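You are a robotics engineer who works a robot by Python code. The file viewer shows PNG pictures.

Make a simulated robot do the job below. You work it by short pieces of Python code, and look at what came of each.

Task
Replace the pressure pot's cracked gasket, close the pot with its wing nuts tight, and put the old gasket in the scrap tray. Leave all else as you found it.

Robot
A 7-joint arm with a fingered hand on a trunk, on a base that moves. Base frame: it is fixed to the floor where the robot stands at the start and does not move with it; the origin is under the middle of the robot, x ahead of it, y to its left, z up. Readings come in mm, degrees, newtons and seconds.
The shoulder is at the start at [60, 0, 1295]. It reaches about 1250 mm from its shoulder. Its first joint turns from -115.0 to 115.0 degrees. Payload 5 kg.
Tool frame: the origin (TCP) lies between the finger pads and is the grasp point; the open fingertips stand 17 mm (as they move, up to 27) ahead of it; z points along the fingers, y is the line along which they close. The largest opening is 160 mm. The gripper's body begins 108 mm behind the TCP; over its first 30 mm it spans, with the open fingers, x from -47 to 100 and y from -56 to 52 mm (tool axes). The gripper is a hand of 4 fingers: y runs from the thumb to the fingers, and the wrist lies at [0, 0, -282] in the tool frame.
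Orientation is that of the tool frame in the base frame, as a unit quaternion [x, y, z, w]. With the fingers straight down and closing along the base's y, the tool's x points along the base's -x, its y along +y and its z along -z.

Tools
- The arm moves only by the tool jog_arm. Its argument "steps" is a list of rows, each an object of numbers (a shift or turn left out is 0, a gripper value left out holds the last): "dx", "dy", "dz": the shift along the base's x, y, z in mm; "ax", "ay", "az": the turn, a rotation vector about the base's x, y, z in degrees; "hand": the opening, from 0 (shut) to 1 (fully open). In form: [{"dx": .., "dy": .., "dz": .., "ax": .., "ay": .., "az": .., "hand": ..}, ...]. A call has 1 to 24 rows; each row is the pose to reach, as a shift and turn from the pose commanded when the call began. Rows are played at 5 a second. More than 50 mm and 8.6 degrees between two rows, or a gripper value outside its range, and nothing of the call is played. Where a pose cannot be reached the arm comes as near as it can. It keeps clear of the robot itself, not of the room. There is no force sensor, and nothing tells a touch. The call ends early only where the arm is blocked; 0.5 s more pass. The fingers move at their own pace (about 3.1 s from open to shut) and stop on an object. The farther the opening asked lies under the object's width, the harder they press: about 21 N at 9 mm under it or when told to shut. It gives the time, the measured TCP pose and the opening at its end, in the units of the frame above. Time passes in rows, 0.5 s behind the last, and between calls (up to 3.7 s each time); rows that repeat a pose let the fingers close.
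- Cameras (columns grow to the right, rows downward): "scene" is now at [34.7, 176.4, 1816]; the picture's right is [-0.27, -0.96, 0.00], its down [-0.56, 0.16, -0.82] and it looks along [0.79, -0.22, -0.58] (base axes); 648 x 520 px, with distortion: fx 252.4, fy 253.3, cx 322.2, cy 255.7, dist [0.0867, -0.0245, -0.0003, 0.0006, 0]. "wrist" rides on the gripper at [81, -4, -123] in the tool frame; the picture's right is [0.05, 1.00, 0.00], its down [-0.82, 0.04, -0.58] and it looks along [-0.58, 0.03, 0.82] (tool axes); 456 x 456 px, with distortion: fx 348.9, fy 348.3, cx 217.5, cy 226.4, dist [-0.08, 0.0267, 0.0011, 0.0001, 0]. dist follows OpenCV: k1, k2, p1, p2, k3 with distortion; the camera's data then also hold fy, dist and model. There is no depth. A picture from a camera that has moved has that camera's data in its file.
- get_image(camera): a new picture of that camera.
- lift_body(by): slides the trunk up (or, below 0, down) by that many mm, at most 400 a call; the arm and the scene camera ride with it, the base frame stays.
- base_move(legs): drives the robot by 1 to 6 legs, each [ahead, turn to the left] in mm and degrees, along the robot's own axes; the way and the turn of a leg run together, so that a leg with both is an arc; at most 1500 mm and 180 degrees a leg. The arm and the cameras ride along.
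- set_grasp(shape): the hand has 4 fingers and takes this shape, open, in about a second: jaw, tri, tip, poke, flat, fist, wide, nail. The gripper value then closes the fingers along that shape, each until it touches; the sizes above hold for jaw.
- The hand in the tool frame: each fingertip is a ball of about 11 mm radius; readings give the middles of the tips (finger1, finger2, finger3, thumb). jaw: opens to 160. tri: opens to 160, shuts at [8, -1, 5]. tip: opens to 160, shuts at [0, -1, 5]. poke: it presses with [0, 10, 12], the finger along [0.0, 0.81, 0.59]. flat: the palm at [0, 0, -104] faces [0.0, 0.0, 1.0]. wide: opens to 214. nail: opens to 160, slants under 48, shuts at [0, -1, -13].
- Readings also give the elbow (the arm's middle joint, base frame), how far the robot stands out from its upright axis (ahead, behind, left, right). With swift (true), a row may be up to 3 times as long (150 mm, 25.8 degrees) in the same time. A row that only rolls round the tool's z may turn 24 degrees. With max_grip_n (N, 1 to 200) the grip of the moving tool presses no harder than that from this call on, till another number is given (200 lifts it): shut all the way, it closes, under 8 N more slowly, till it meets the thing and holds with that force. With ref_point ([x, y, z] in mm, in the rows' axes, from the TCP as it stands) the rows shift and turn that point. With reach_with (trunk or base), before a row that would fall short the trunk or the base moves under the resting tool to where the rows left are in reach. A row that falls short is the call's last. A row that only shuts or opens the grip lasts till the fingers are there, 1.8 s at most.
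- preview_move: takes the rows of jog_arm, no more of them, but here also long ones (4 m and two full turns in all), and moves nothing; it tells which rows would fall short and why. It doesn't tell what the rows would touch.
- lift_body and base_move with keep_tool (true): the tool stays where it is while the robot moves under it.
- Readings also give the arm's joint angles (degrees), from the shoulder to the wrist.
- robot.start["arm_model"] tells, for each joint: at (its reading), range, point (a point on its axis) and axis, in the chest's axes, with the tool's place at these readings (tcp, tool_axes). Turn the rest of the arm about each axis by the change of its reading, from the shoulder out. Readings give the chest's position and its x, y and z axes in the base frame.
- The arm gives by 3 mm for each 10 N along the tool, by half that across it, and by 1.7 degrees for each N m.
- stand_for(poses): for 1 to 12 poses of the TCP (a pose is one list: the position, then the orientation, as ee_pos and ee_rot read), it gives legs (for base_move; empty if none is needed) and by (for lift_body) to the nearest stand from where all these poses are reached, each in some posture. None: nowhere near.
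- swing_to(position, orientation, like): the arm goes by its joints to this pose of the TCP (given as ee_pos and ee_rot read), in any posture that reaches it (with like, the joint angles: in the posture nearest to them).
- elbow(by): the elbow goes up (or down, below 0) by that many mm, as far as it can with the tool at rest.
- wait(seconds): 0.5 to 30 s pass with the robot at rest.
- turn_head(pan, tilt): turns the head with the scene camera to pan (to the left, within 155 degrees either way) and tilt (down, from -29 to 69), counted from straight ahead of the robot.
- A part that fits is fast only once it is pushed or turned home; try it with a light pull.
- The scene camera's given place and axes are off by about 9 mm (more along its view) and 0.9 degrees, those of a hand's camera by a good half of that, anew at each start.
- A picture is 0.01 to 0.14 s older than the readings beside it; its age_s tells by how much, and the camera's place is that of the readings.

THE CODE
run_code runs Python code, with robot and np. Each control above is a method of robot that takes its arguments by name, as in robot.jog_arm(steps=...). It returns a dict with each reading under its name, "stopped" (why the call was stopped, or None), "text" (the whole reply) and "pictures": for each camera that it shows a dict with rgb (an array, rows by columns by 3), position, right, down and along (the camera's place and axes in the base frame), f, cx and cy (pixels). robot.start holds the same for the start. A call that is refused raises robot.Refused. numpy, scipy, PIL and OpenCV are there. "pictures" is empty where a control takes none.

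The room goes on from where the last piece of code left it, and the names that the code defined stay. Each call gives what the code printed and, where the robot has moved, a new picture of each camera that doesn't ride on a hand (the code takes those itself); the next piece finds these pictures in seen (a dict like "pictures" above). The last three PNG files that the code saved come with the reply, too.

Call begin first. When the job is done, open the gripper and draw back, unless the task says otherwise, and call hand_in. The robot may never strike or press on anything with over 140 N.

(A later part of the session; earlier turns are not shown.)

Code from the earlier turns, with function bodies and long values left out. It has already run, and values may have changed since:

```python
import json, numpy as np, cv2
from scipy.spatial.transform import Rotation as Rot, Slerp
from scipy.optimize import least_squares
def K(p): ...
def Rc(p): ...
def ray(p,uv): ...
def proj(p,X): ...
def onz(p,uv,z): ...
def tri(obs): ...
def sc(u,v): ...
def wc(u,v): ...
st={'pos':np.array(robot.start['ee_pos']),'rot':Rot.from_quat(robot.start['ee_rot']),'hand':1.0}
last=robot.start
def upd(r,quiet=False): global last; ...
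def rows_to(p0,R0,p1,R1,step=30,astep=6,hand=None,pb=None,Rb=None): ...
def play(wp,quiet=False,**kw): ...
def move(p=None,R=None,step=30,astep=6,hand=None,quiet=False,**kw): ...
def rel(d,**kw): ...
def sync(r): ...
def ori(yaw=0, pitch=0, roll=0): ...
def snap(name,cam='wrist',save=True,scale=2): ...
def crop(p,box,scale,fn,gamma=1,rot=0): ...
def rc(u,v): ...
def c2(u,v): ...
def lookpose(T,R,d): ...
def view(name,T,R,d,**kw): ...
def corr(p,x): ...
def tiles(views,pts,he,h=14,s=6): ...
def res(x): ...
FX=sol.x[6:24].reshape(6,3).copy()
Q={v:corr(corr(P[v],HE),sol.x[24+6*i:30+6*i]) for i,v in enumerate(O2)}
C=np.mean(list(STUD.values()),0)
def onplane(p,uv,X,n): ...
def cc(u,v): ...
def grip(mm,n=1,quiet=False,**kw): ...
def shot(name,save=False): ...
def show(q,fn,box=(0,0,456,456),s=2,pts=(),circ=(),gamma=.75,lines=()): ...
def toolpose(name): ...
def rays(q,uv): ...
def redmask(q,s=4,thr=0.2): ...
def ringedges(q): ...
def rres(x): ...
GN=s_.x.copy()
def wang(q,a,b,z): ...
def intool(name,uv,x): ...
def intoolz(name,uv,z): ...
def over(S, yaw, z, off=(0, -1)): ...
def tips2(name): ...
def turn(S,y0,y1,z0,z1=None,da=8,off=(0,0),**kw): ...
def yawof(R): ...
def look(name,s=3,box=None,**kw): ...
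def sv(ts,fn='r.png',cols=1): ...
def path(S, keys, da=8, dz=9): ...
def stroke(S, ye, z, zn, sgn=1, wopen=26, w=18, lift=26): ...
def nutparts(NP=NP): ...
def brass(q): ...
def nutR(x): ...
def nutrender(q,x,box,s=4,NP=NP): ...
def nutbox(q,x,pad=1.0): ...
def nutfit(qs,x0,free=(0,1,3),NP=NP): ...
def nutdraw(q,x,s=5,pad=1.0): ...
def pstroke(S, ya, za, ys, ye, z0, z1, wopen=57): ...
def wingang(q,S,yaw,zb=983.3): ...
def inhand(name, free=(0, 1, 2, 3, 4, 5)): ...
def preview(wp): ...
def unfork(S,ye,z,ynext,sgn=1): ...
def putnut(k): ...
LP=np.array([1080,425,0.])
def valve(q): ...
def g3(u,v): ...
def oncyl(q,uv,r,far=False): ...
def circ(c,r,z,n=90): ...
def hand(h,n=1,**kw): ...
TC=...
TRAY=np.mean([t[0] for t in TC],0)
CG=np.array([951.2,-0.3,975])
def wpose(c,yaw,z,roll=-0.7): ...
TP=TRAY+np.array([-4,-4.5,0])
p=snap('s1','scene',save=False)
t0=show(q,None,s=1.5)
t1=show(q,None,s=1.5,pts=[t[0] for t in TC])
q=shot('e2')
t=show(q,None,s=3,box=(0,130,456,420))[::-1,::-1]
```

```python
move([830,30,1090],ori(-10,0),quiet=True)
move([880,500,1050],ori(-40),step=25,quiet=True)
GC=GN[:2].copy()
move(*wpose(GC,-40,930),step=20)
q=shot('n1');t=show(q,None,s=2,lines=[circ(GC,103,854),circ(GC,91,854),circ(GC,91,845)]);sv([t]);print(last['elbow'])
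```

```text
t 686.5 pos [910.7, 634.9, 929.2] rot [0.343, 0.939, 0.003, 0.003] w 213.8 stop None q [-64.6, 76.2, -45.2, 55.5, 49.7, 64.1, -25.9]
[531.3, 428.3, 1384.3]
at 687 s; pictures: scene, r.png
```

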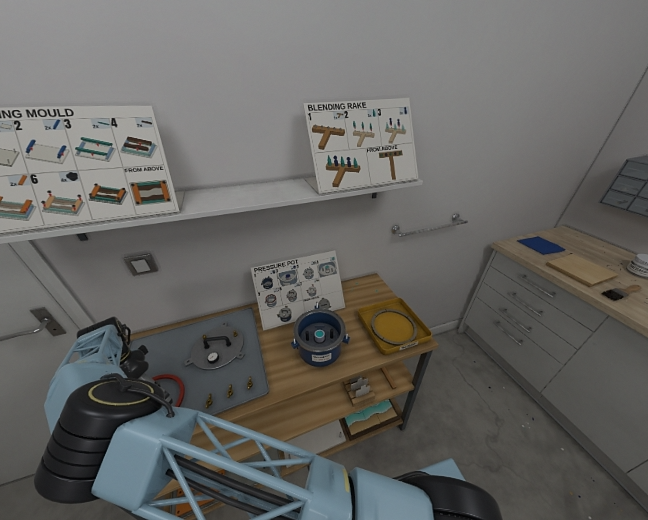

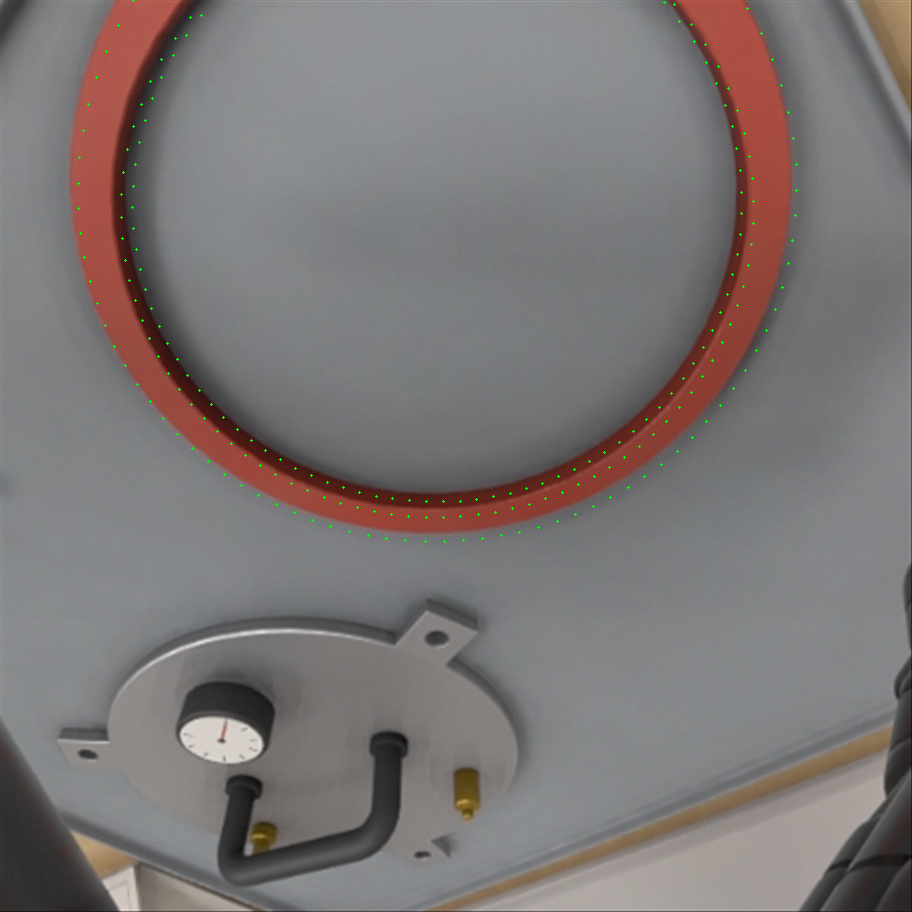

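```python
def ringedges2(q):
    m=redmask(q,thr=0.2);n,lab,stt,_=cv2.connectedComponentsWithStats(m);k=1+np.argmax(stt[1:,4]);m=(lab==k).astype(np.uint8)
    cs,h=cv2.findContours(m,cv2.RETR_CCOMP,cv2.CHAIN_APPROX_NONE)
    e=np.vstack([c[::8,0] for c in cs if len(c)>300]);e=(e+.5)/4-.5
    return e[(e>3).all(1)&(e<452).all(1)]
def ringfit(qs,x0,free=(0,1),verbose=True):
    # x: cx,cy,z top,thickness,Ro,Ri,tilt x,tilt y
    x0=np.array(x0,float);free=list(free);D=[rays(q,ringedges2(q)) for q in qs]
    def f(v):
        x=x0.copy();x[free]=v;R=Rot.from_rotvec(np.radians([x[6],x[7],0])).inv();out=[]
        for o,d in D:
            o2=R.apply(o-x[:3]);d2=R.apply(d)
            rr=[np.linalg.norm((o2+d2*((z-o2[2])/d2[:,2])[:,None])[:,:2],axis=1) for z in(0,-x[3])]
            a=np.minimum(*rr)-x[4];b=np.maximum(*rr)-x[5];out.append(np.where(abs(a)<abs(b),a,b))
        return np.concatenate(out)
    s=least_squares(f,x0[free],loss='soft_l1',f_scale=.4);x=x0.copy();x[free]=s.x
    if verbose: print('ring',x,'res',np.median(abs(s.fun)).round(2))
    return x
X0=[GC[0],GC[1],854,9,103.1,90.8,0,0]
for v in('m1','m2','m3','n1'): ringfit([Q[v]],X0)
ringfit([Q['n1']],X0,(0,1,2,3))
print('gauge',onz(Q['n1'],wc(222,740),853+25),LP+FX[0]-C)
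move(lookpose([*GC,850],ori(-130,0),330),ori(-130,0),quiet=True);shot('n2')
move(lookpose([*GC,850],ori(-40,-10),330),ori(-40,-10),quiet=True);shot('n3')
for v in('n2','n3'): ringfit([Q[v]],X0)
XR=ringfit([Q[v] for v in('n1','n2','n3')],X0,(0,1,2,3,4,5))
print(last['text'])
```

```text
ring [911.19 635.63 854.     9.   103.1   90.8    0.     0.  ] res 0.15
ring [910.94 635.17 854.     9.   103.1   90.8    0.     0.  ] res 0.23
ring [911.15 634.28 854.     9.   103.1   90.8    0.     0.  ] res 0.15
ring [906.8  636.02 854.     9.   103.1   90.8    0.     0.  ] res 0.36
ring [907.5  635.51 852.9    8.95 103.1   90.8    0.     0.  ] res 0.09
gauge [1011.56  440.39  878.  ] [1013.05  437.17   12.98]
!! err 39.0 25.3 None
time: 689.8
ee_pos: [956.2, 696.2, 976.6]
ee_rot: [0.792, 0.611, 0.002, 0.004]
gripper_width: 213.8
shape: wide
fingertips: [[30.2, 118.5, -11.4], [0.5, 118.6, -10.5], [-29.9, 118.9, -11.8], [0.3, -119.5, -16.2]]
joint angles: [-51.1, 88.6, -52.9, 11.8, 52.9, 84.1, 56.2]
elbow: [632.1, 364.7, 1280.4]
out of reach, approached as far as the arm can: row 12 (row 12: the arm is stretched; short by 6.0 mm and 3.0 degrees)
joints allow a turn about the tool's z of: [110.0, -230.0]
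trunk travel left (down, up): [-650.0, 340.0]
robot x, y, heading: [228.5, -3.7, -0.2]
stands out: [862.0, 310.0, 807.0, 350.0]
chest position: [229.1, 0.5, 1293.9]
chest axes: [[1.0, -0.0043, 0.0001], [0.0043, 1.0, -0.0005], [-0.0001, 0.0005, 1.0]]
head pan, tilt: [-15.8, 35.3]
!! err 38.1 25.5 None
time: 694.0
ee_pos: [823.5, 657.9, 993.9]
ee_rot: [0.126, 0.988, 0.049, -0.076]
gripper_width: 213.8
shape: wide
fingertips: [[30.2, 118.5, -11.4], [0.5, 118.6, -10.5], [-29.9, 118.9, -11.8], [0.3, -119.5, -16.2]]
joint angles: [-66.8, 65.4, -37.9, 67.1, 50.5, 64.7, -54.5]
elbow: [499.2, 417.7, 1476.1]
joints allow a turn about the tool's z of: [230.0, -170.0]
trunk travel left (down, up): [-650.0, 340.0]
robot x, y, heading: [228.5, -3.7, -0.2]
stands out: [694.0, 310.0, 798.0, 350.0]
chest position: [229.5, 0.4, 1294.7]
chest axes: [[1.0, -0.0044, -0.0003], [0.0044, 1.0, -0.0004], [0.0003, 0.0004, 1.0]]
head pan, tilt: [-15.8, 35.3]
ring [906.54 636.03 854.     9.   103.1   90.8    0.     0.  ] res 0.19
ring [905.93 635.95 854.     9.   103.1   90.8    0.     0.  ] res 0.39
ring [906.54 635.87 853.33   8.39 103.21  90.72   0.     0.  ] res 0.26
time: 694.5
ee_pos: [823.2, 658.1, 994.0]
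ee_rot: [0.127, 0.988, 0.049, -0.076]
gripper_width: 213.8
shape: wide
fingertips: [[30.2, 118.5, -11.4], [0.5, 118.6, -10.5], [-29.9, 118.9, -11.8], [0.3, -119.5, -16.2]]
joint angles: [-66.8, 65.4, -37.9, 67.0, 50.6, 64.8, -54.3]
elbow: [501.5, 417.4, 1472.0]
trunk travel left (down, up): [-650.0, 340.0]
robot x, y, heading: [228.5, -3.7, -0.2]
stands out: [694.0, 310.0, 798.0, 350.0]
chest position: [229.2, 0.3, 1294.7]
chest axes: [[1.0, -0.0043, 0.0], [0.0043, 1.0, -0.0003], [0.0, 0.0003, 1.0]]
head pan, tilt: [-15.8, 35.3]
at 695 s; pictures: scene
```

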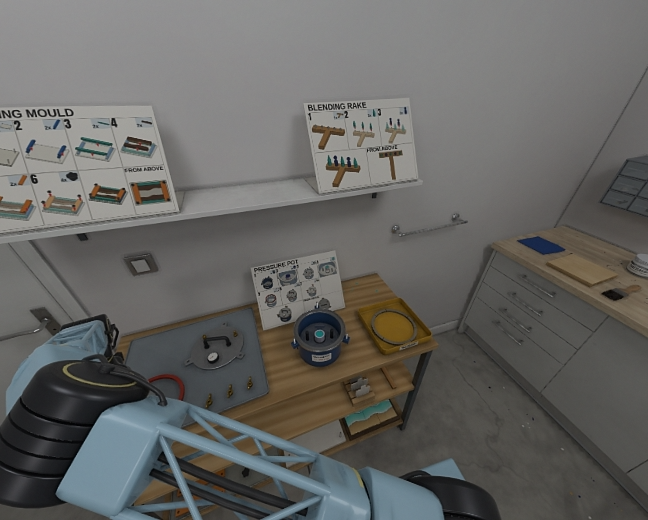

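```python
sync(last)
ERR=[]
_play=play
def play(wp,quiet=False,**kw):
    r=None
    while wp:
        ch,wp=wp[:24],wp[24:]
        r=_play(ch,True,**kw)
        if r['stopped'] or 'out of reach' in r['text']:
            sync(r);raise RuntimeError('move fell short: '+r['text'])
        ERR.append(np.r_[np.array(r['ee_pos'])-st['pos'],np.degrees((Rot.from_quat(r['ee_rot'])*st['rot'].inv()).as_rotvec())])
    return upd(r,quiet)
def retrim(n):
    e=np.mean(ERR[-n:],0);print('mean err',e,'sd',np.std(ERR[-n:],0))
    st['pos']=st['pos']+e[:3];st['rot']=Rot.from_rotvec(np.radians(e[3:]))*st['rot'];ERR.clear()
for p,y in[([850,620,990],-30),([870,600,1000],-40),([880,560,980],-50),([860,580,1010],-30),([890,620,1000],-20),([880,600,970],-40),([870,630,990],-45),([900,630,960],-40)]:
    move(p,ori(y),quiet=True,step=15)
retrim(8)
GC=np.array([906.7,635.8])
move(*wpose(GC,-40,900),step=15);q=shot('n4');ringfit([q],[*GC,853.4,8.7,103.1,90.8,0,0])
t0=show(Q['n3'],None,s=1.5,pts=[[779.37,742.92,848.52]]);t1=show(q,None,s=1.5,lines=[circ(GC,103,853.4),circ(GC,91,853.4)]);sv([t0,t1],cols=2)
```

```text
t 694.5 pos [823.2, 658.1, 994.0] rot [0.127, 0.988, 0.049, -0.076] w 213.8 stop None q [-66.8, 65.4, -37.9, 67.0, 50.6, 64.8, -54.3]
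mean err [ 0.27 -0.89 -0.06 -0.07 -0.12  0.01] sd [1.01 1.22 0.65 0.1  0.12 0.19]
t 704.8 pos [907.4, 635.1, 898.9] rot [0.343, 0.939, 0.003, 0.001] w 213.8 stop None q [-65.0, 78.9, -46.1, 55.1, 52.4, 63.0, -26.6]
ring [907.17 636.19 853.4    8.7  103.1   90.8    0.     0.  ] res 0.58
at 705 s; pictures: scene, r.png
```

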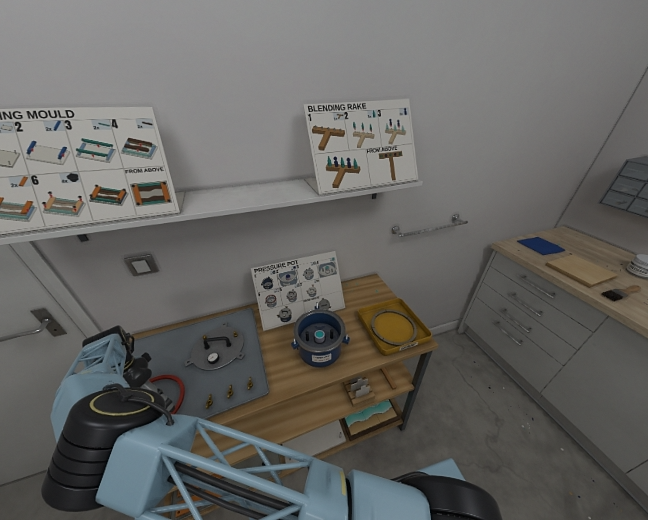

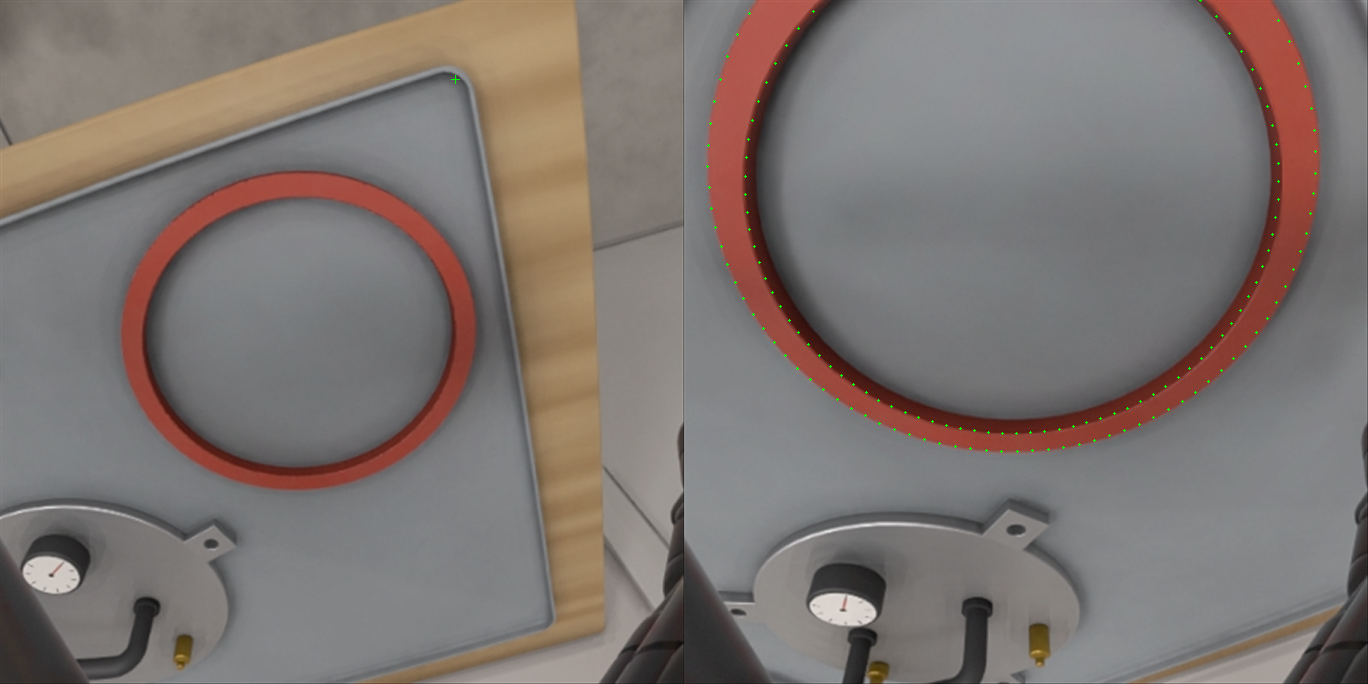

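```python
GC=np.array([906.9,636.0])
def ringin(name,x0=(0,0,8),free=(0,1,2,6,7)):
    q=inhand(name);x=ringfit([q],[*x0,8.9,103.1,90.8,0,0],free,verbose=False);print(name,'t',last['time'],'ring in hand',x[[0,1,2,6,7]],'tcp',Q[name]['tcp'],'w',last['gripper_width'],Q[name]['tips'][:,1:].tolist());return x
move(*wpose(GC,-40,860,-.5),step=8,quiet=True)
move(*wpose(GC,-40,847.3,-.5),step=2,quiet=True)
q=shot('n5');ringin('n5');t0=show(q,None,s=1.5)
hand(.97,2,max_grip_n=8);hand(.92,5)
q=shot('n6');ringin('n6');t1=show(q,None,s=1.5)
rel([0,0,7],step=2,quiet=True)
q=shot('n7');ringin('n7');t2=show(q,None,s=1.5)
robot.wait(seconds=5)
q=shot('n8');ringin('n8');t3=show(q,None,s=1.5)
sv([t0,t1,t2,t3],cols=2)
```

```text
n5 t 709.2 ring in hand [-2.19 -1.87  5.88 -0.28 -0.42] tcp [907.1 636.7 845.9] w 213.8 [[118.5, -11.4], [118.6, -10.5], [118.9, -11.8], [-119.5, -16.2]]
hand 0.97 w 207.9 [[30.5, 115.9, -10.2], [0.3, 115.2, -10.0], [-29.6, 115.3, -9.9], [-0.1, -118.1, -12.8]]
hand 0.92 w 197.0 [[30.4, 110.2, -6.6], [-0.2, 111.7, -8.3], [-30.0, 109.1, -5.8], [-0.2, -111.3, -8.1]]
n6 t 712.9 ring in hand [-2.83  1.01  4.98  0.42 -0.46] tcp [908.3 635.6 850.3] w 197.6 [[110.0, -7.6], [111.7, -8.3], [109.9, -6.6], [-111.3, -8.1]]
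n7 t 714.7 ring in hand [-2.66  2.06  2.76  0.28 -1.13] tcp [907.7 635.7 854.7] w 197.5 [[110.0, -7.6], [111.7, -8.3], [109.9, -6.6], [-111.3, -8.1]]
n8 t 720.2 ring in hand [-2.6   2.07  2.76  0.27 -1.11] tcp [907.6 635.8 854.7] w 197.5 [[110.0, -7.6], [111.7, -8.3], [109.9, -6.6], [-111.3, -8.1]]
at 720 s; pictures: scene, r.png
```

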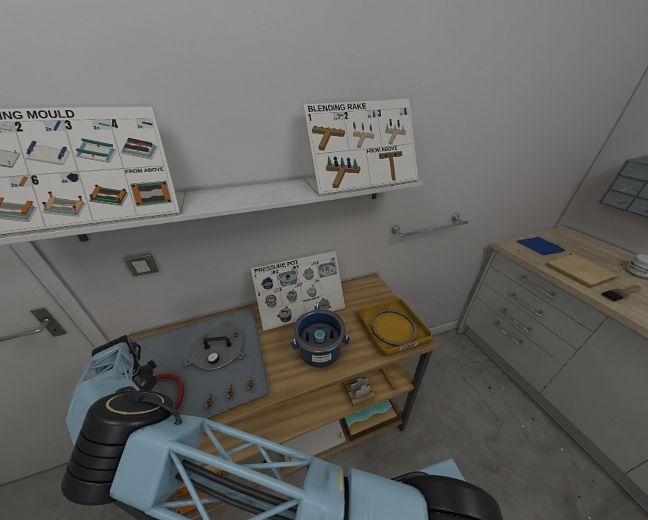

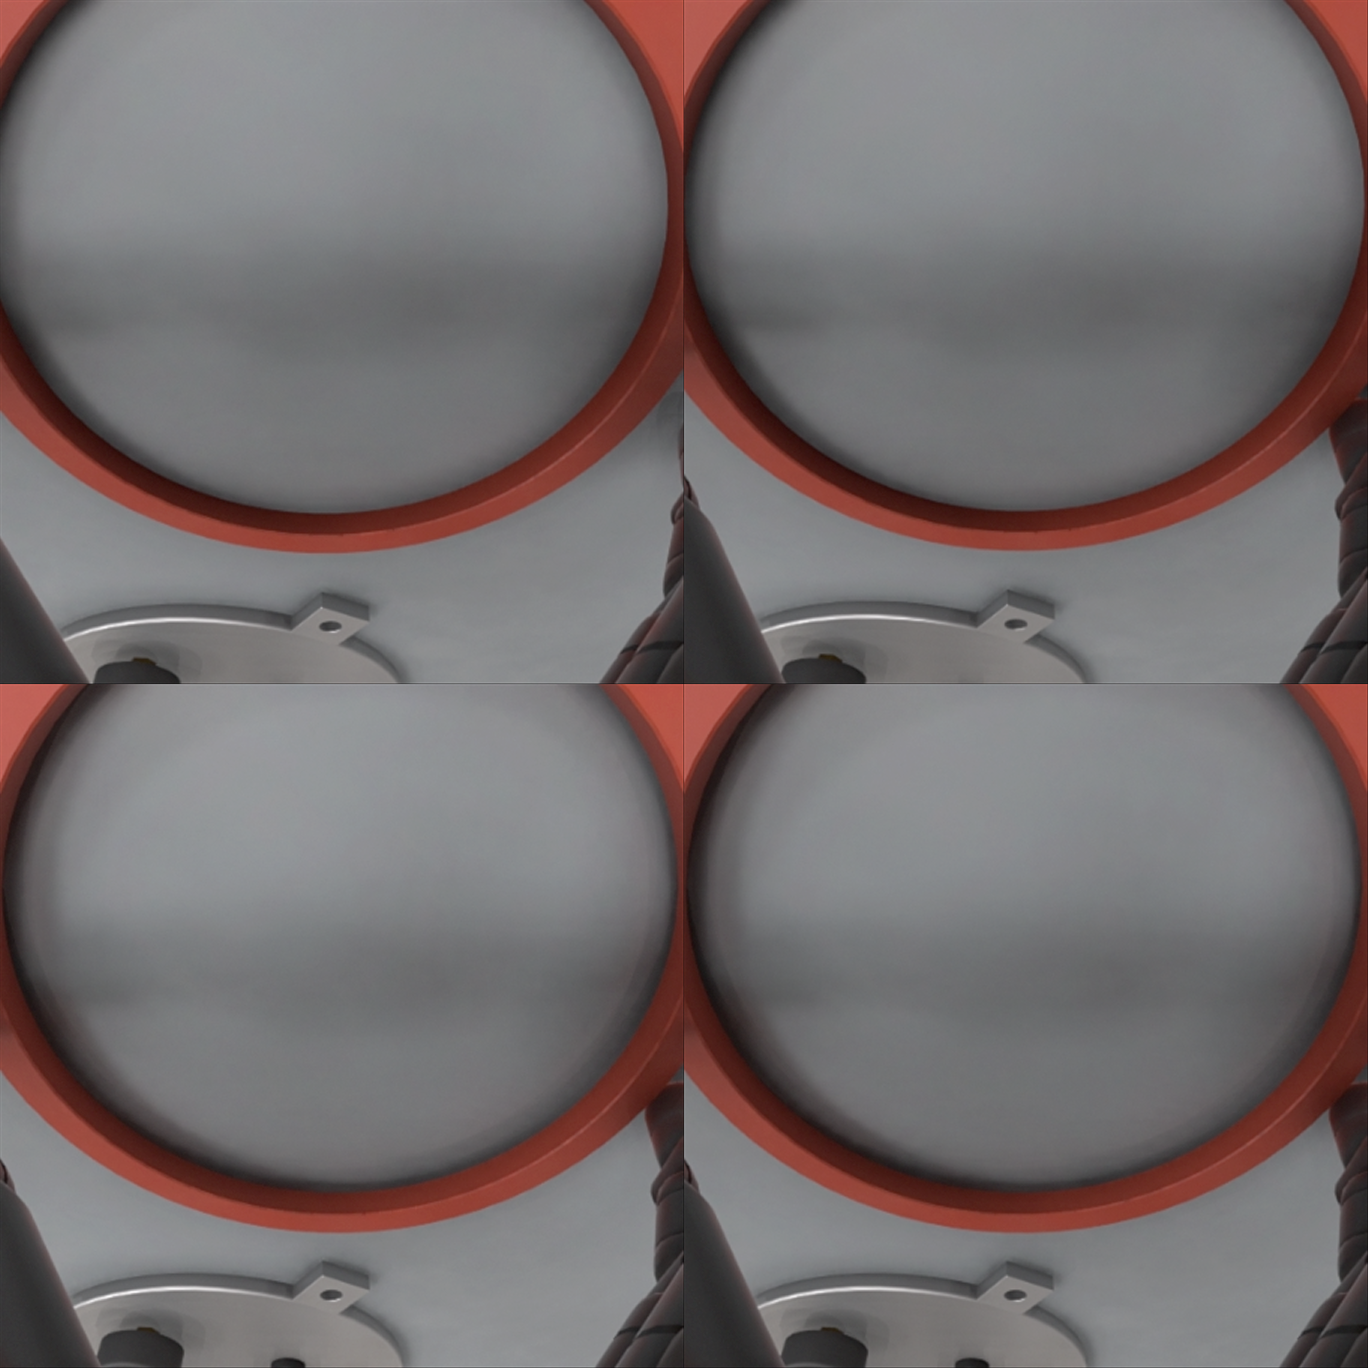

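```python
def smooth(p1,R1=None,vmax=15,amax=4):
    p0=st['pos'];R0=st['rot'];R1=R0 if R1 is None else R1;d=np.array(p1,float)-p0;rv=(R1*R0.inv()).as_rotvec()
    n=max(3,int(np.ceil(1.57*max(np.linalg.norm(d)/vmax,np.degrees(np.linalg.norm(rv))/amax))))
    f=[(1-np.cos(np.pi*i/n))/2 for i in range(1,n+1)]
    return [(p0+d*k,Rot.from_rotvec(rv*k)*R0,None) for k in f]
p0=st['pos'].copy()
for d in([0,0,15],[-0,-25,15],[0,0,15],[0,0,8]):
    play(smooth(p0+d,vmax=12),quiet=True)
q=shot('n9');ringin('n9');sv([show(q,None,s=1.5)])
```

```text
n9 t 725.1 ring in hand [-2.18  1.19  3.84  0.34 -0.33] tcp [907.3 635.8 862.5] w 197.5 [[110.0, -7.6], [111.7, -8.9], [109.9, -6.6], [-111.3, -8.1]]
at 725 s; pictures: scene, r.png
```

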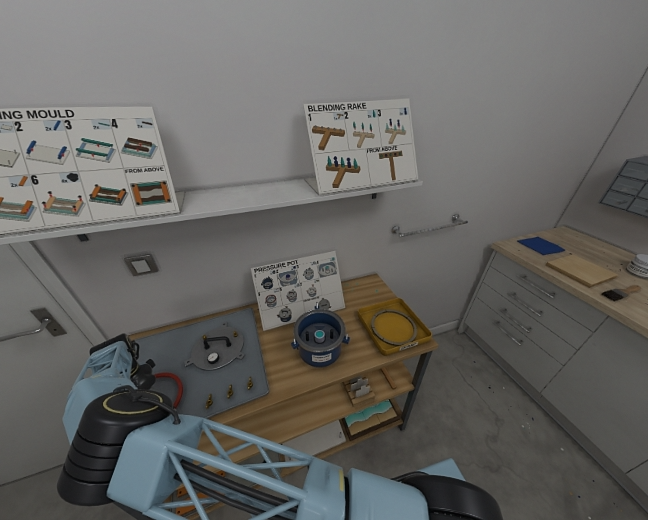

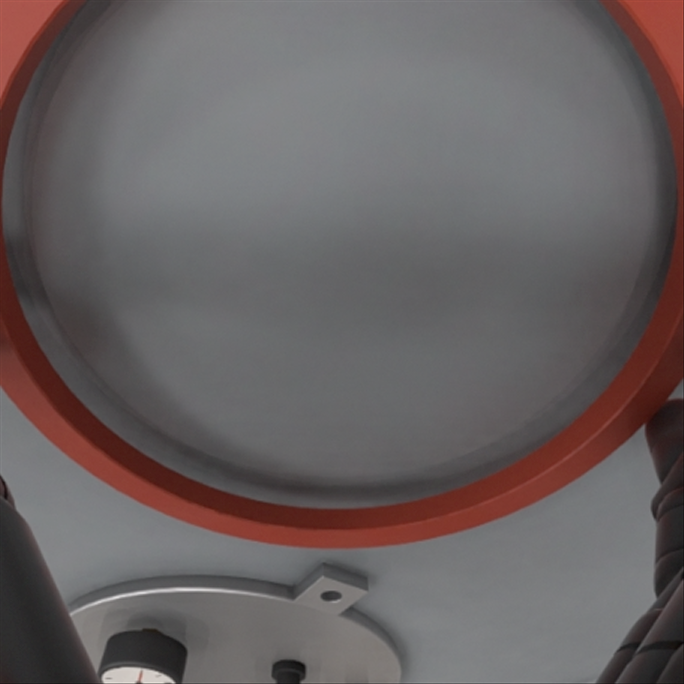

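```python
play(smooth(wpose(GC,-40,935,-.5)[0],vmax=15),quiet=True)
q=shot('n10');ringin('n10')
play(smooth(*wpose([900,330],-25,1015,-.5),vmax=22),quiet=True)
q=shot('n11');ringin('n11')
play(smooth(*wpose(CG,-17,1012,-.5),vmax=22),quiet=True)
q=shot('n12');xr=ringin('n12');sv([show(q,None,s=2,lines=[circ(CG,87.5,966),circ(CG,107,966)])])
```

```text
n10 t 727.5 ring in hand [ -4.26   9.64 -81.04  -0.39   0.19] tcp [907.9 636.2 935.2] w 196.9 [[109.5, -6.1], [108.7, -6.5], [108.7, -6.1], [-110.0, -8.3]]
n11 t 732.9 ring in hand [ -64.73    4.59   17.02  -15.47 -100.29] tcp [ 901.1  328.7 1015.4] w 196.8 [[109.5, -6.1], [108.7, -6.5], [108.7, -6.1], [-110.5, -7.3]]
n12 t 738.6 ring in hand [-87.17  41.23  41.37 -59.38  -1.86] tcp [ 950.4    0.3 1012.6] w 196.8 [[109.5, -6.1], [108.7, -6.5], [108.7, -6.1], [-110.5, -7.3]]
at 739 s; pictures: scene, r.png
```

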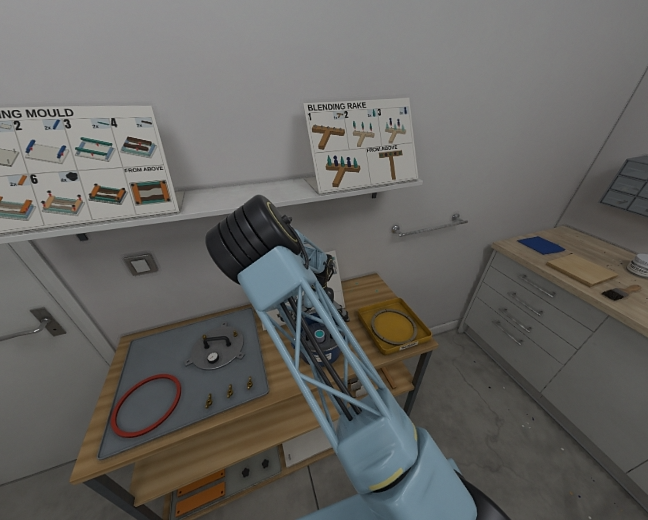

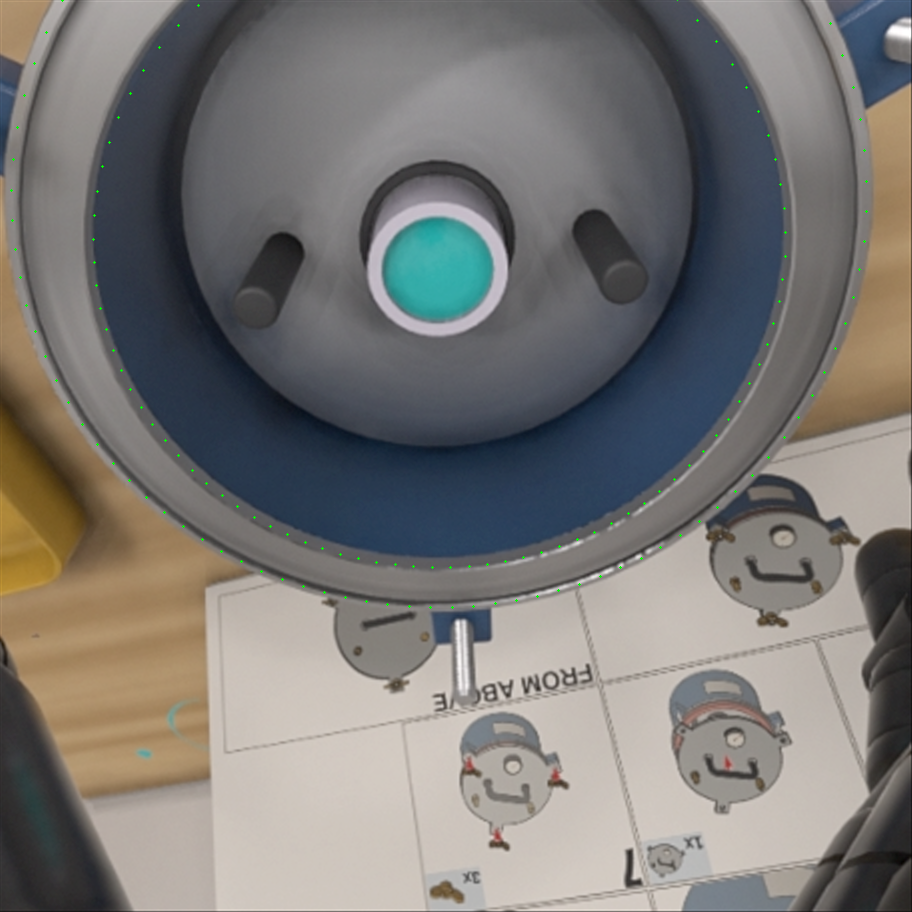

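```python
move([930,60,1080],ori(-17),quiet=True)
move([880,400,1050],ori(-40),step=25,quiet=True)
robot.set_grasp(shape='jaw');st['hand']=1
move(lookpose([*GC,850],ori(-40,-10),330),ori(-40,-10),quiet=True,max_grip_n=200);q=shot('n13',True)
xr=ringfit([q],[*GC,853.4,8.7,103.1,90.8,0,0])
grip(118,3)
move(*wpose(xr,-40,900,0),step=15,quiet=True);q=shot('n14');xr=ringfit([Q['n13'],q],xr,(0,1,2))
sv([show(q,None,s=2,lines=[circ(xr,103,853.4),circ(xr,91,853.4)],circ=tips2('n14'))])
```

```text
ring [911.64 647.6  853.4    8.7  103.1   90.8    0.     0.  ] res 0.18
ask 118 w 117.5 [[29.9, 69.4, 6.8], [0.0, 68.7, 5.3], [-29.1, 69.5, 5.5], [0.1, -71.4, 4.5]] [841.2, 684.4, 1013.3] None
ring [911.73 647.78 853.32   8.7  103.1   90.8    0.     0.  ] res 0.27
at 752 s; pictures: scene, n13.png, r.png
```

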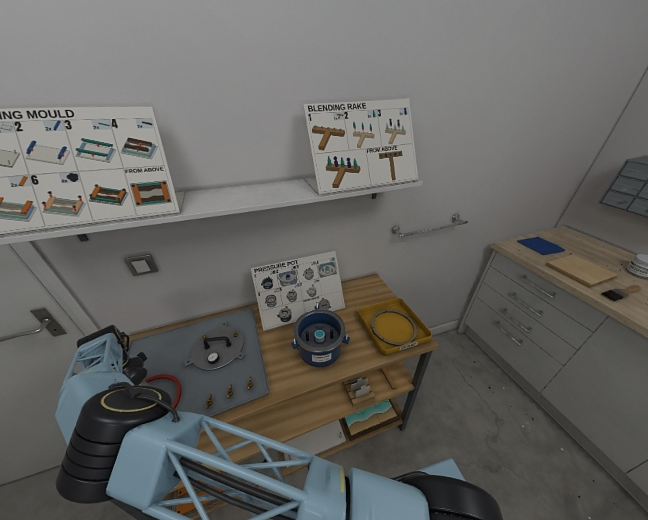

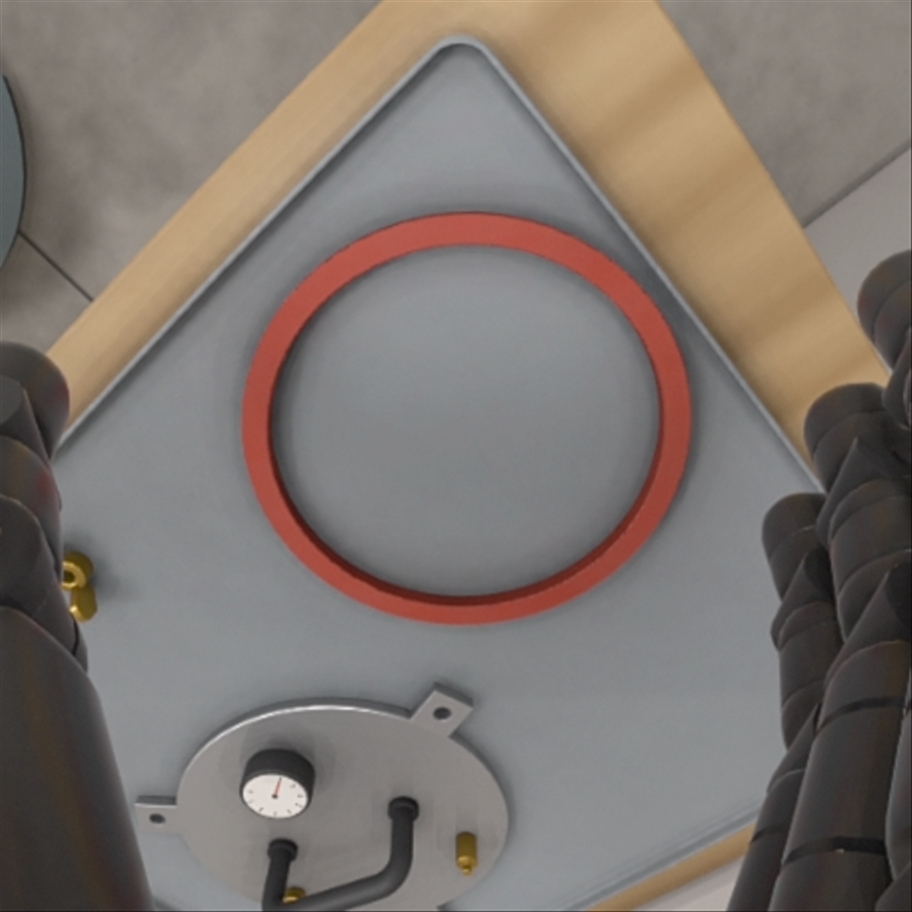

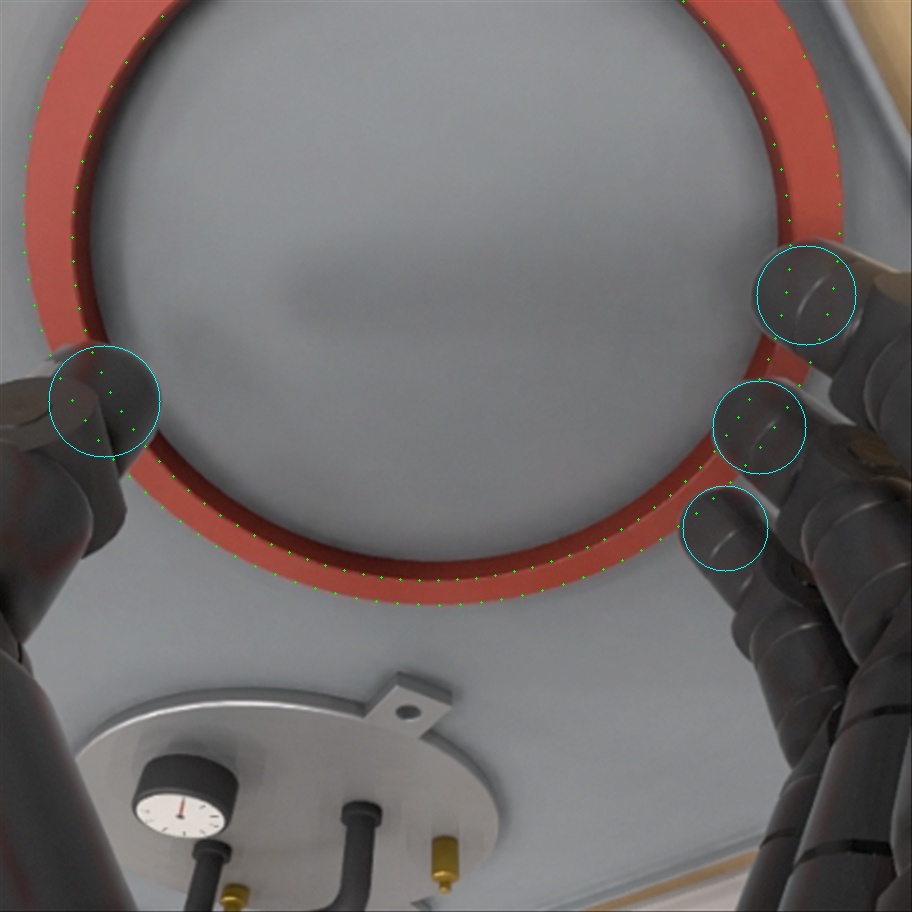

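```python
GC=xr[:2].copy()
print(Q['n14']['tips'])
print('f2 dip',intool('n14',wc(872,447),12),'th dip',intool('n14',wc(22,402),14))
print('at 65: f2',intool('r1',wc(772,435),12),Q['r1']['tips'][1],'th',intool('r1',wc(150,411),14),Q['r1']['tips'][3])
move(*wpose(GC,-40,960,0),step=15,quiet=True)
move([750,420,1150],ori(-30),step=25,quiet=True)
Rv=ori(0,70)
preview([([780,330,1420],ori(10,90),None)])
print(last['elbow'])
crop(Q['n14'],(330,100,456,330),5,'r.png',gamma=.5)
```

```text
[[ 29.9  69.4   6.8]
 [  0.   68.7   5.3]
 [-29.1  69.5   5.5]
 [  0.1 -71.4   4.5]]
f2 dip [ 12.    76.71 -18.68] th dip [ 14.   -73.65 -18.57]
at 65: f2 [ 12.    58.8  -16.21] [-0.2 44.1  6.1] th [ 14.   -50.58 -19.94] [ -0.8 -45.4   4.5]
every row is in reach
fingertips at the last pose, as now bent (base frame): [[776.0, 399.0, 1390.0], [775.0, 399.0, 1420.0], [775.0, 399.0, 1450.0], [797.0, 260.0, 1420.0]]
[359.4, 330.9, 1663.7]
at 757 s; pictures: scene, r.png
```

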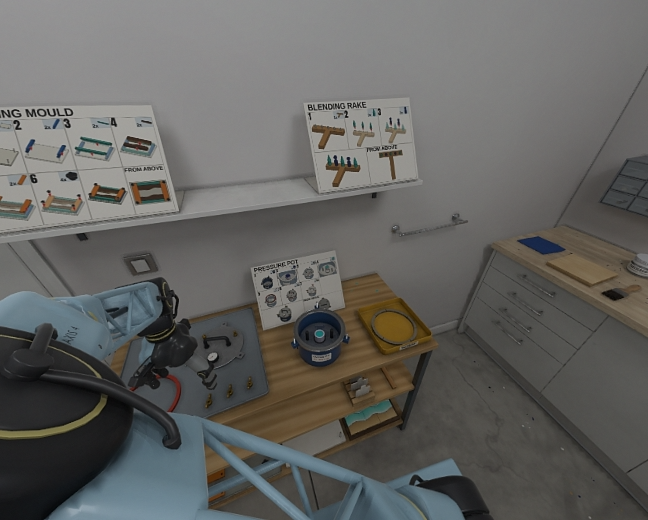

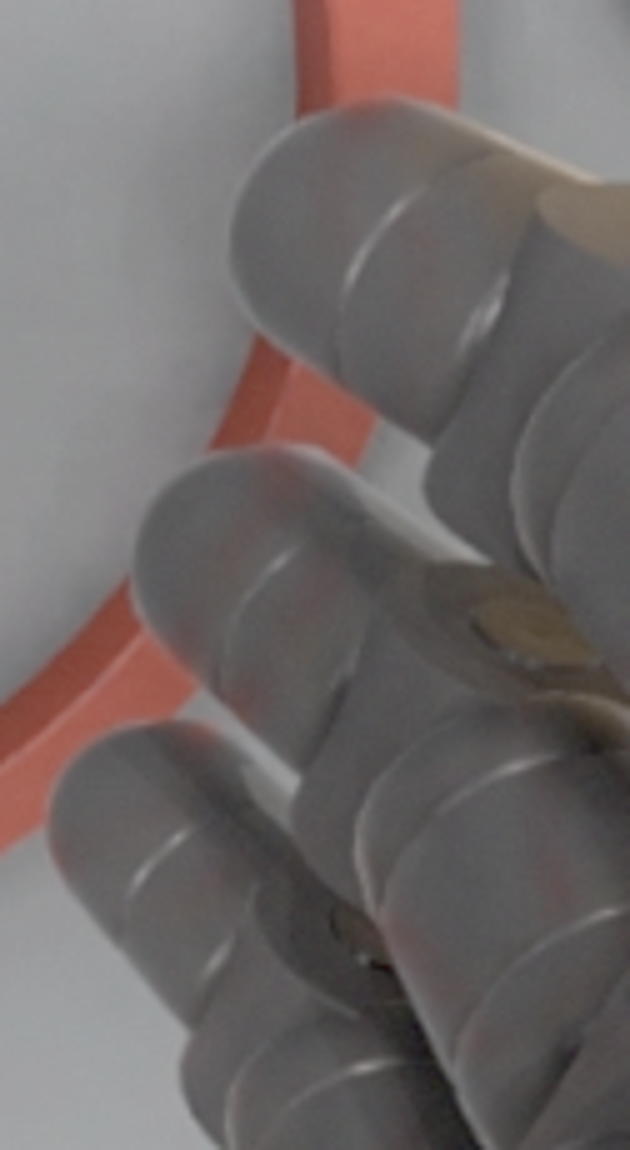

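```python
def ipose(c,yaw,z,off=(0,1.2)): return over(c,yaw,z,off)
move([880,600,980],ori(-40),step=25,quiet=True)
move(*ipose(GC,-40,875),step=15,quiet=True)
move(*ipose(GC,-40,861.5),step=2,quiet=True)
grip(126,2);q=shot('n15');ringin('n15',(0,0,-8));t0=show(q,None,s=1.5,circ=tips2('n15'))
grip(133,2);grip(141,3)
q=shot('n16');ringin('n16',(0,0,-8));t1=show(q,None,s=1.5)
rel([0,0,8],step=2,quiet=True)
q=shot('n17');ringin('n17',(0,0,-8));t2=show(q,None,s=1.5)
sv([t0,t1,t2],cols=2)
```

```text
ask 126 w 125.8 [[29.9, 74.4, 5.7], [0.1, 73.0, 5.9], [-30.5, 72.5, 6.1], [-0.2, -75.6, 3.6]] [910.3, 648.3, 860.9] None
n15 t 764.6 ring in hand [-1.33 -0.93 -7.7   0.45 -0.63] tcp [910.2 648.3 860.9] w 125.8 [[74.4, 5.7], [73.0, 5.9], [72.5, 6.1], [-75.6, 3.6]]
ask 133 w 133.2 [[30.1, 76.5, 7.3], [-0.6, 75.8, 6.5], [-30.1, 75.9, 7.1], [0.4, -79.5, 3.4]] [910.1, 648.2, 861.1] None
ask 141 w 138.4 [[30.2, 78.2, 7.8], [0.0, 81.2, 6.8], [-30.1, 77.0, 6.8], [0.0, -77.5, 5.3]] [911.1, 646.0, 862.8] None
n16 t 767.9 ring in hand [-2.13  2.09 -8.28  1.09 -0.94] tcp [911.1 645.9 862.9] w 138.1 [[78.9, 6.7], [81.2, 6.8], [77.5, 7.5], [-77.1, 5.1]]
n17 t 769.7 ring in hand [-8.78  5.55 -6.87  1.08 -2.78] tcp [910.9 647.4 869.5] w 138.7 [[80.5, 7.6], [81.2, 6.8], [80.7, 5.4], [-75.1, 4.0]]
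at 770 s; pictures: scene, r.png
```

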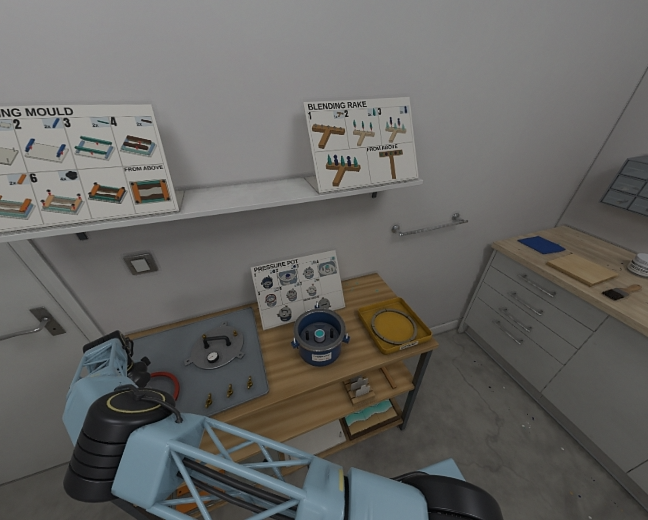

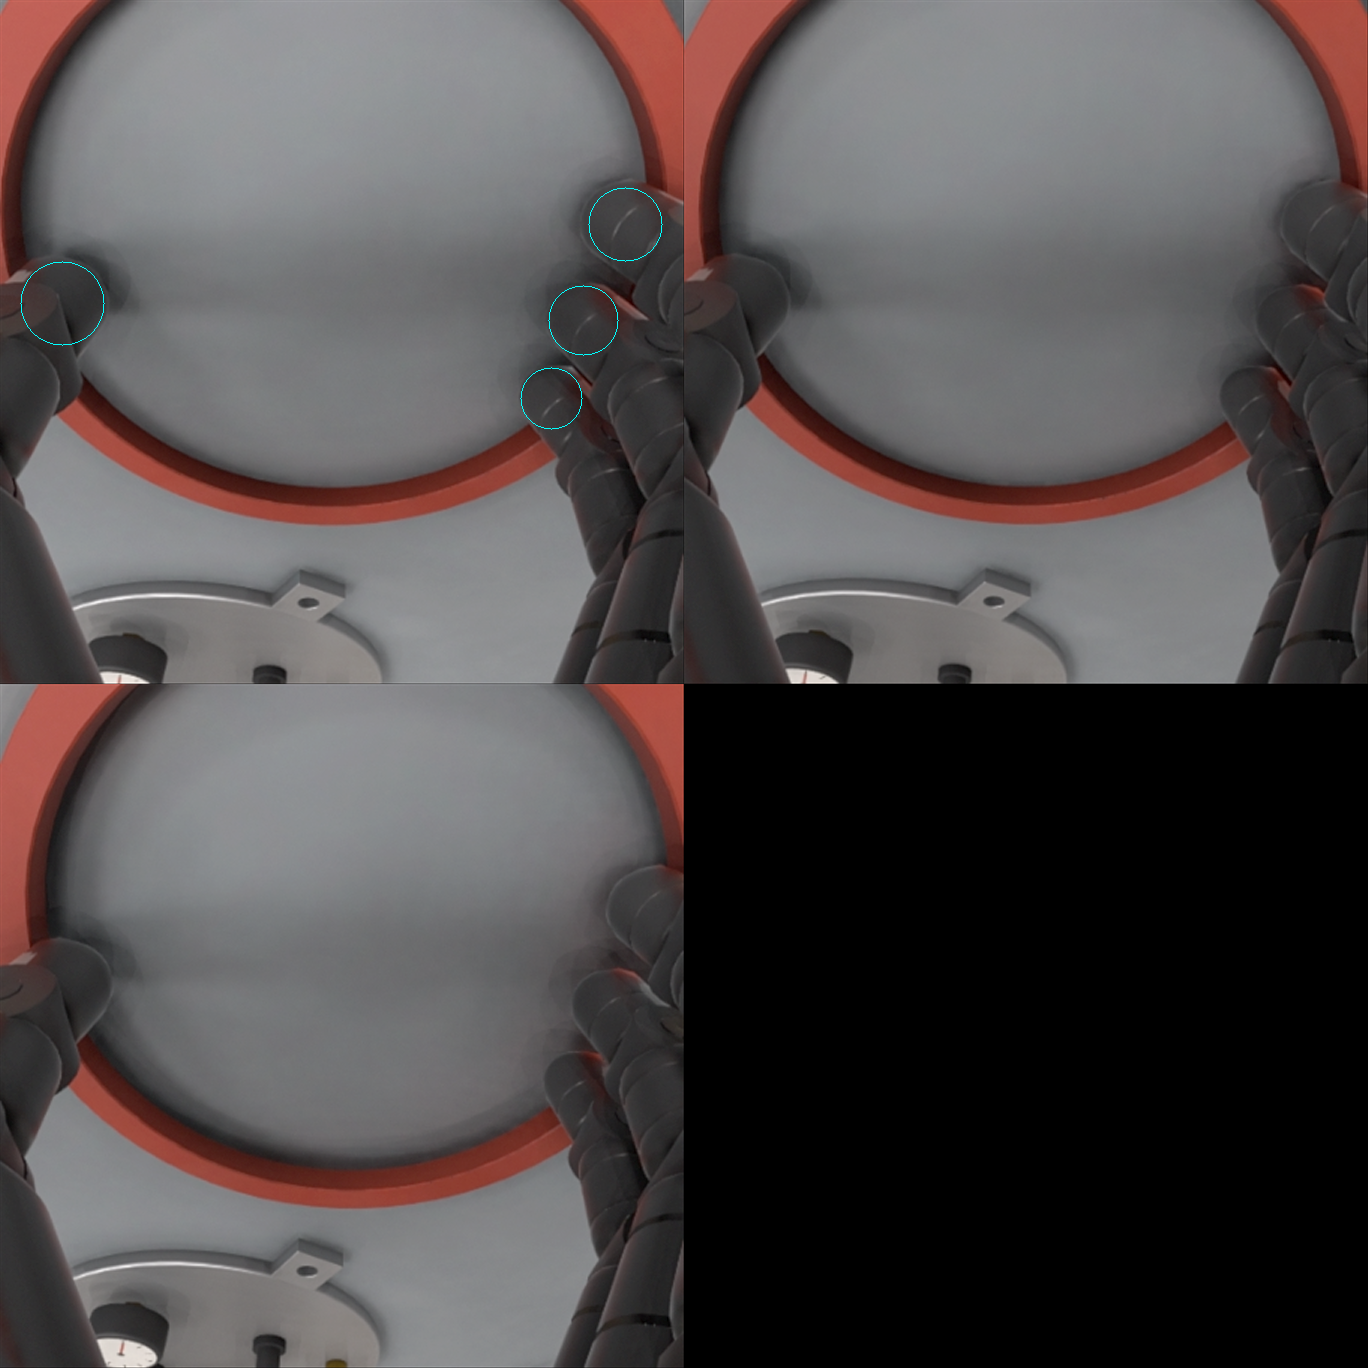

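```python
def ringsig(q):
    im=q['rgb'].astype(float);red=np.clip(((im[...,0]-im[...,1])/(im[...,0]+im[...,1]+1)-0.05)/0.25,0,1)
    out=[]
    for c in(120,170,230,290,335):
        col=red[270:365,c-3:c+4].mean(1);idx=np.where(col>.5)[0]
        if len(idx)==0: out.append(None);continue
        k=idx[-1];out.append(round(270+k+(col[k]-.5)/(col[k]-col[k+1]+1e-6),2) if k+1<len(col) else None)
    return out,round(red[30:34,:100].mean(0).sum(),1)
print(ringsig(Q['n16']),ringsig(Q['n17']))
p0=st['pos'].copy();R0=st['rot']
for k in range(2):
    wp=[(p0+d,R0,None) for d in([0,0,12],[0,0,0],[0,0,12],[0,0,0],[0,-15,6],[0,-30,6],[0,-15,6],[0,0,6],[0,0,18],[0,0,2],[0,0,18],[0,0,2],[0,0,2])]
    play(wp,quiet=True);q=shot('n18');print(last['time'],ringsig(q),q['tips'][:,1:].tolist())
robot.wait(seconds=8);q=shot('n19');print(last['time'],ringsig(q),q['tips'][:,1:].tolist())
sv([show(Q['n17'],None,s=1.5),show(q,None,s=1.5)],cols=2)
```

```text
([np.float64(326.76), np.float64(343.33), np.float64(349.55), np.float64(342.51), np.float64(327.93)], np.float64(57.7)) ([np.float64(323.95), np.float64(341.86), np.float64(349.65), np.float64(344.07), np.float64(330.68)], np.float64(61.8))
773.4 ([np.float64(324.77), np.float64(341.73), np.float64(348.55), np.float64(342.07), np.float64(327.67)], np.float64(60.8)) [[79.0, 6.9], [81.2, 6.8], [78.4, 7.3], [-76.6, 5.1]]
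777.0 ([np.float64(321.25), np.float64(339.71), np.float64(348.03), np.float64(343.21), np.float64(330.23)], np.float64(62.2)) [[81.3, 5.8], [81.2, 6.8], [80.8, 7.1], [-75.3, 6.7]]
785.5 ([np.float64(320.44), np.float64(338.88), np.float64(347.24), np.float64(342.44), np.float64(329.57)], np.float64(62.1)) [[81.3, 5.8], [81.2, 6.8], [80.8, 7.1], [-75.3, 6.7]]
at 785 s; pictures: scene, r.png
```

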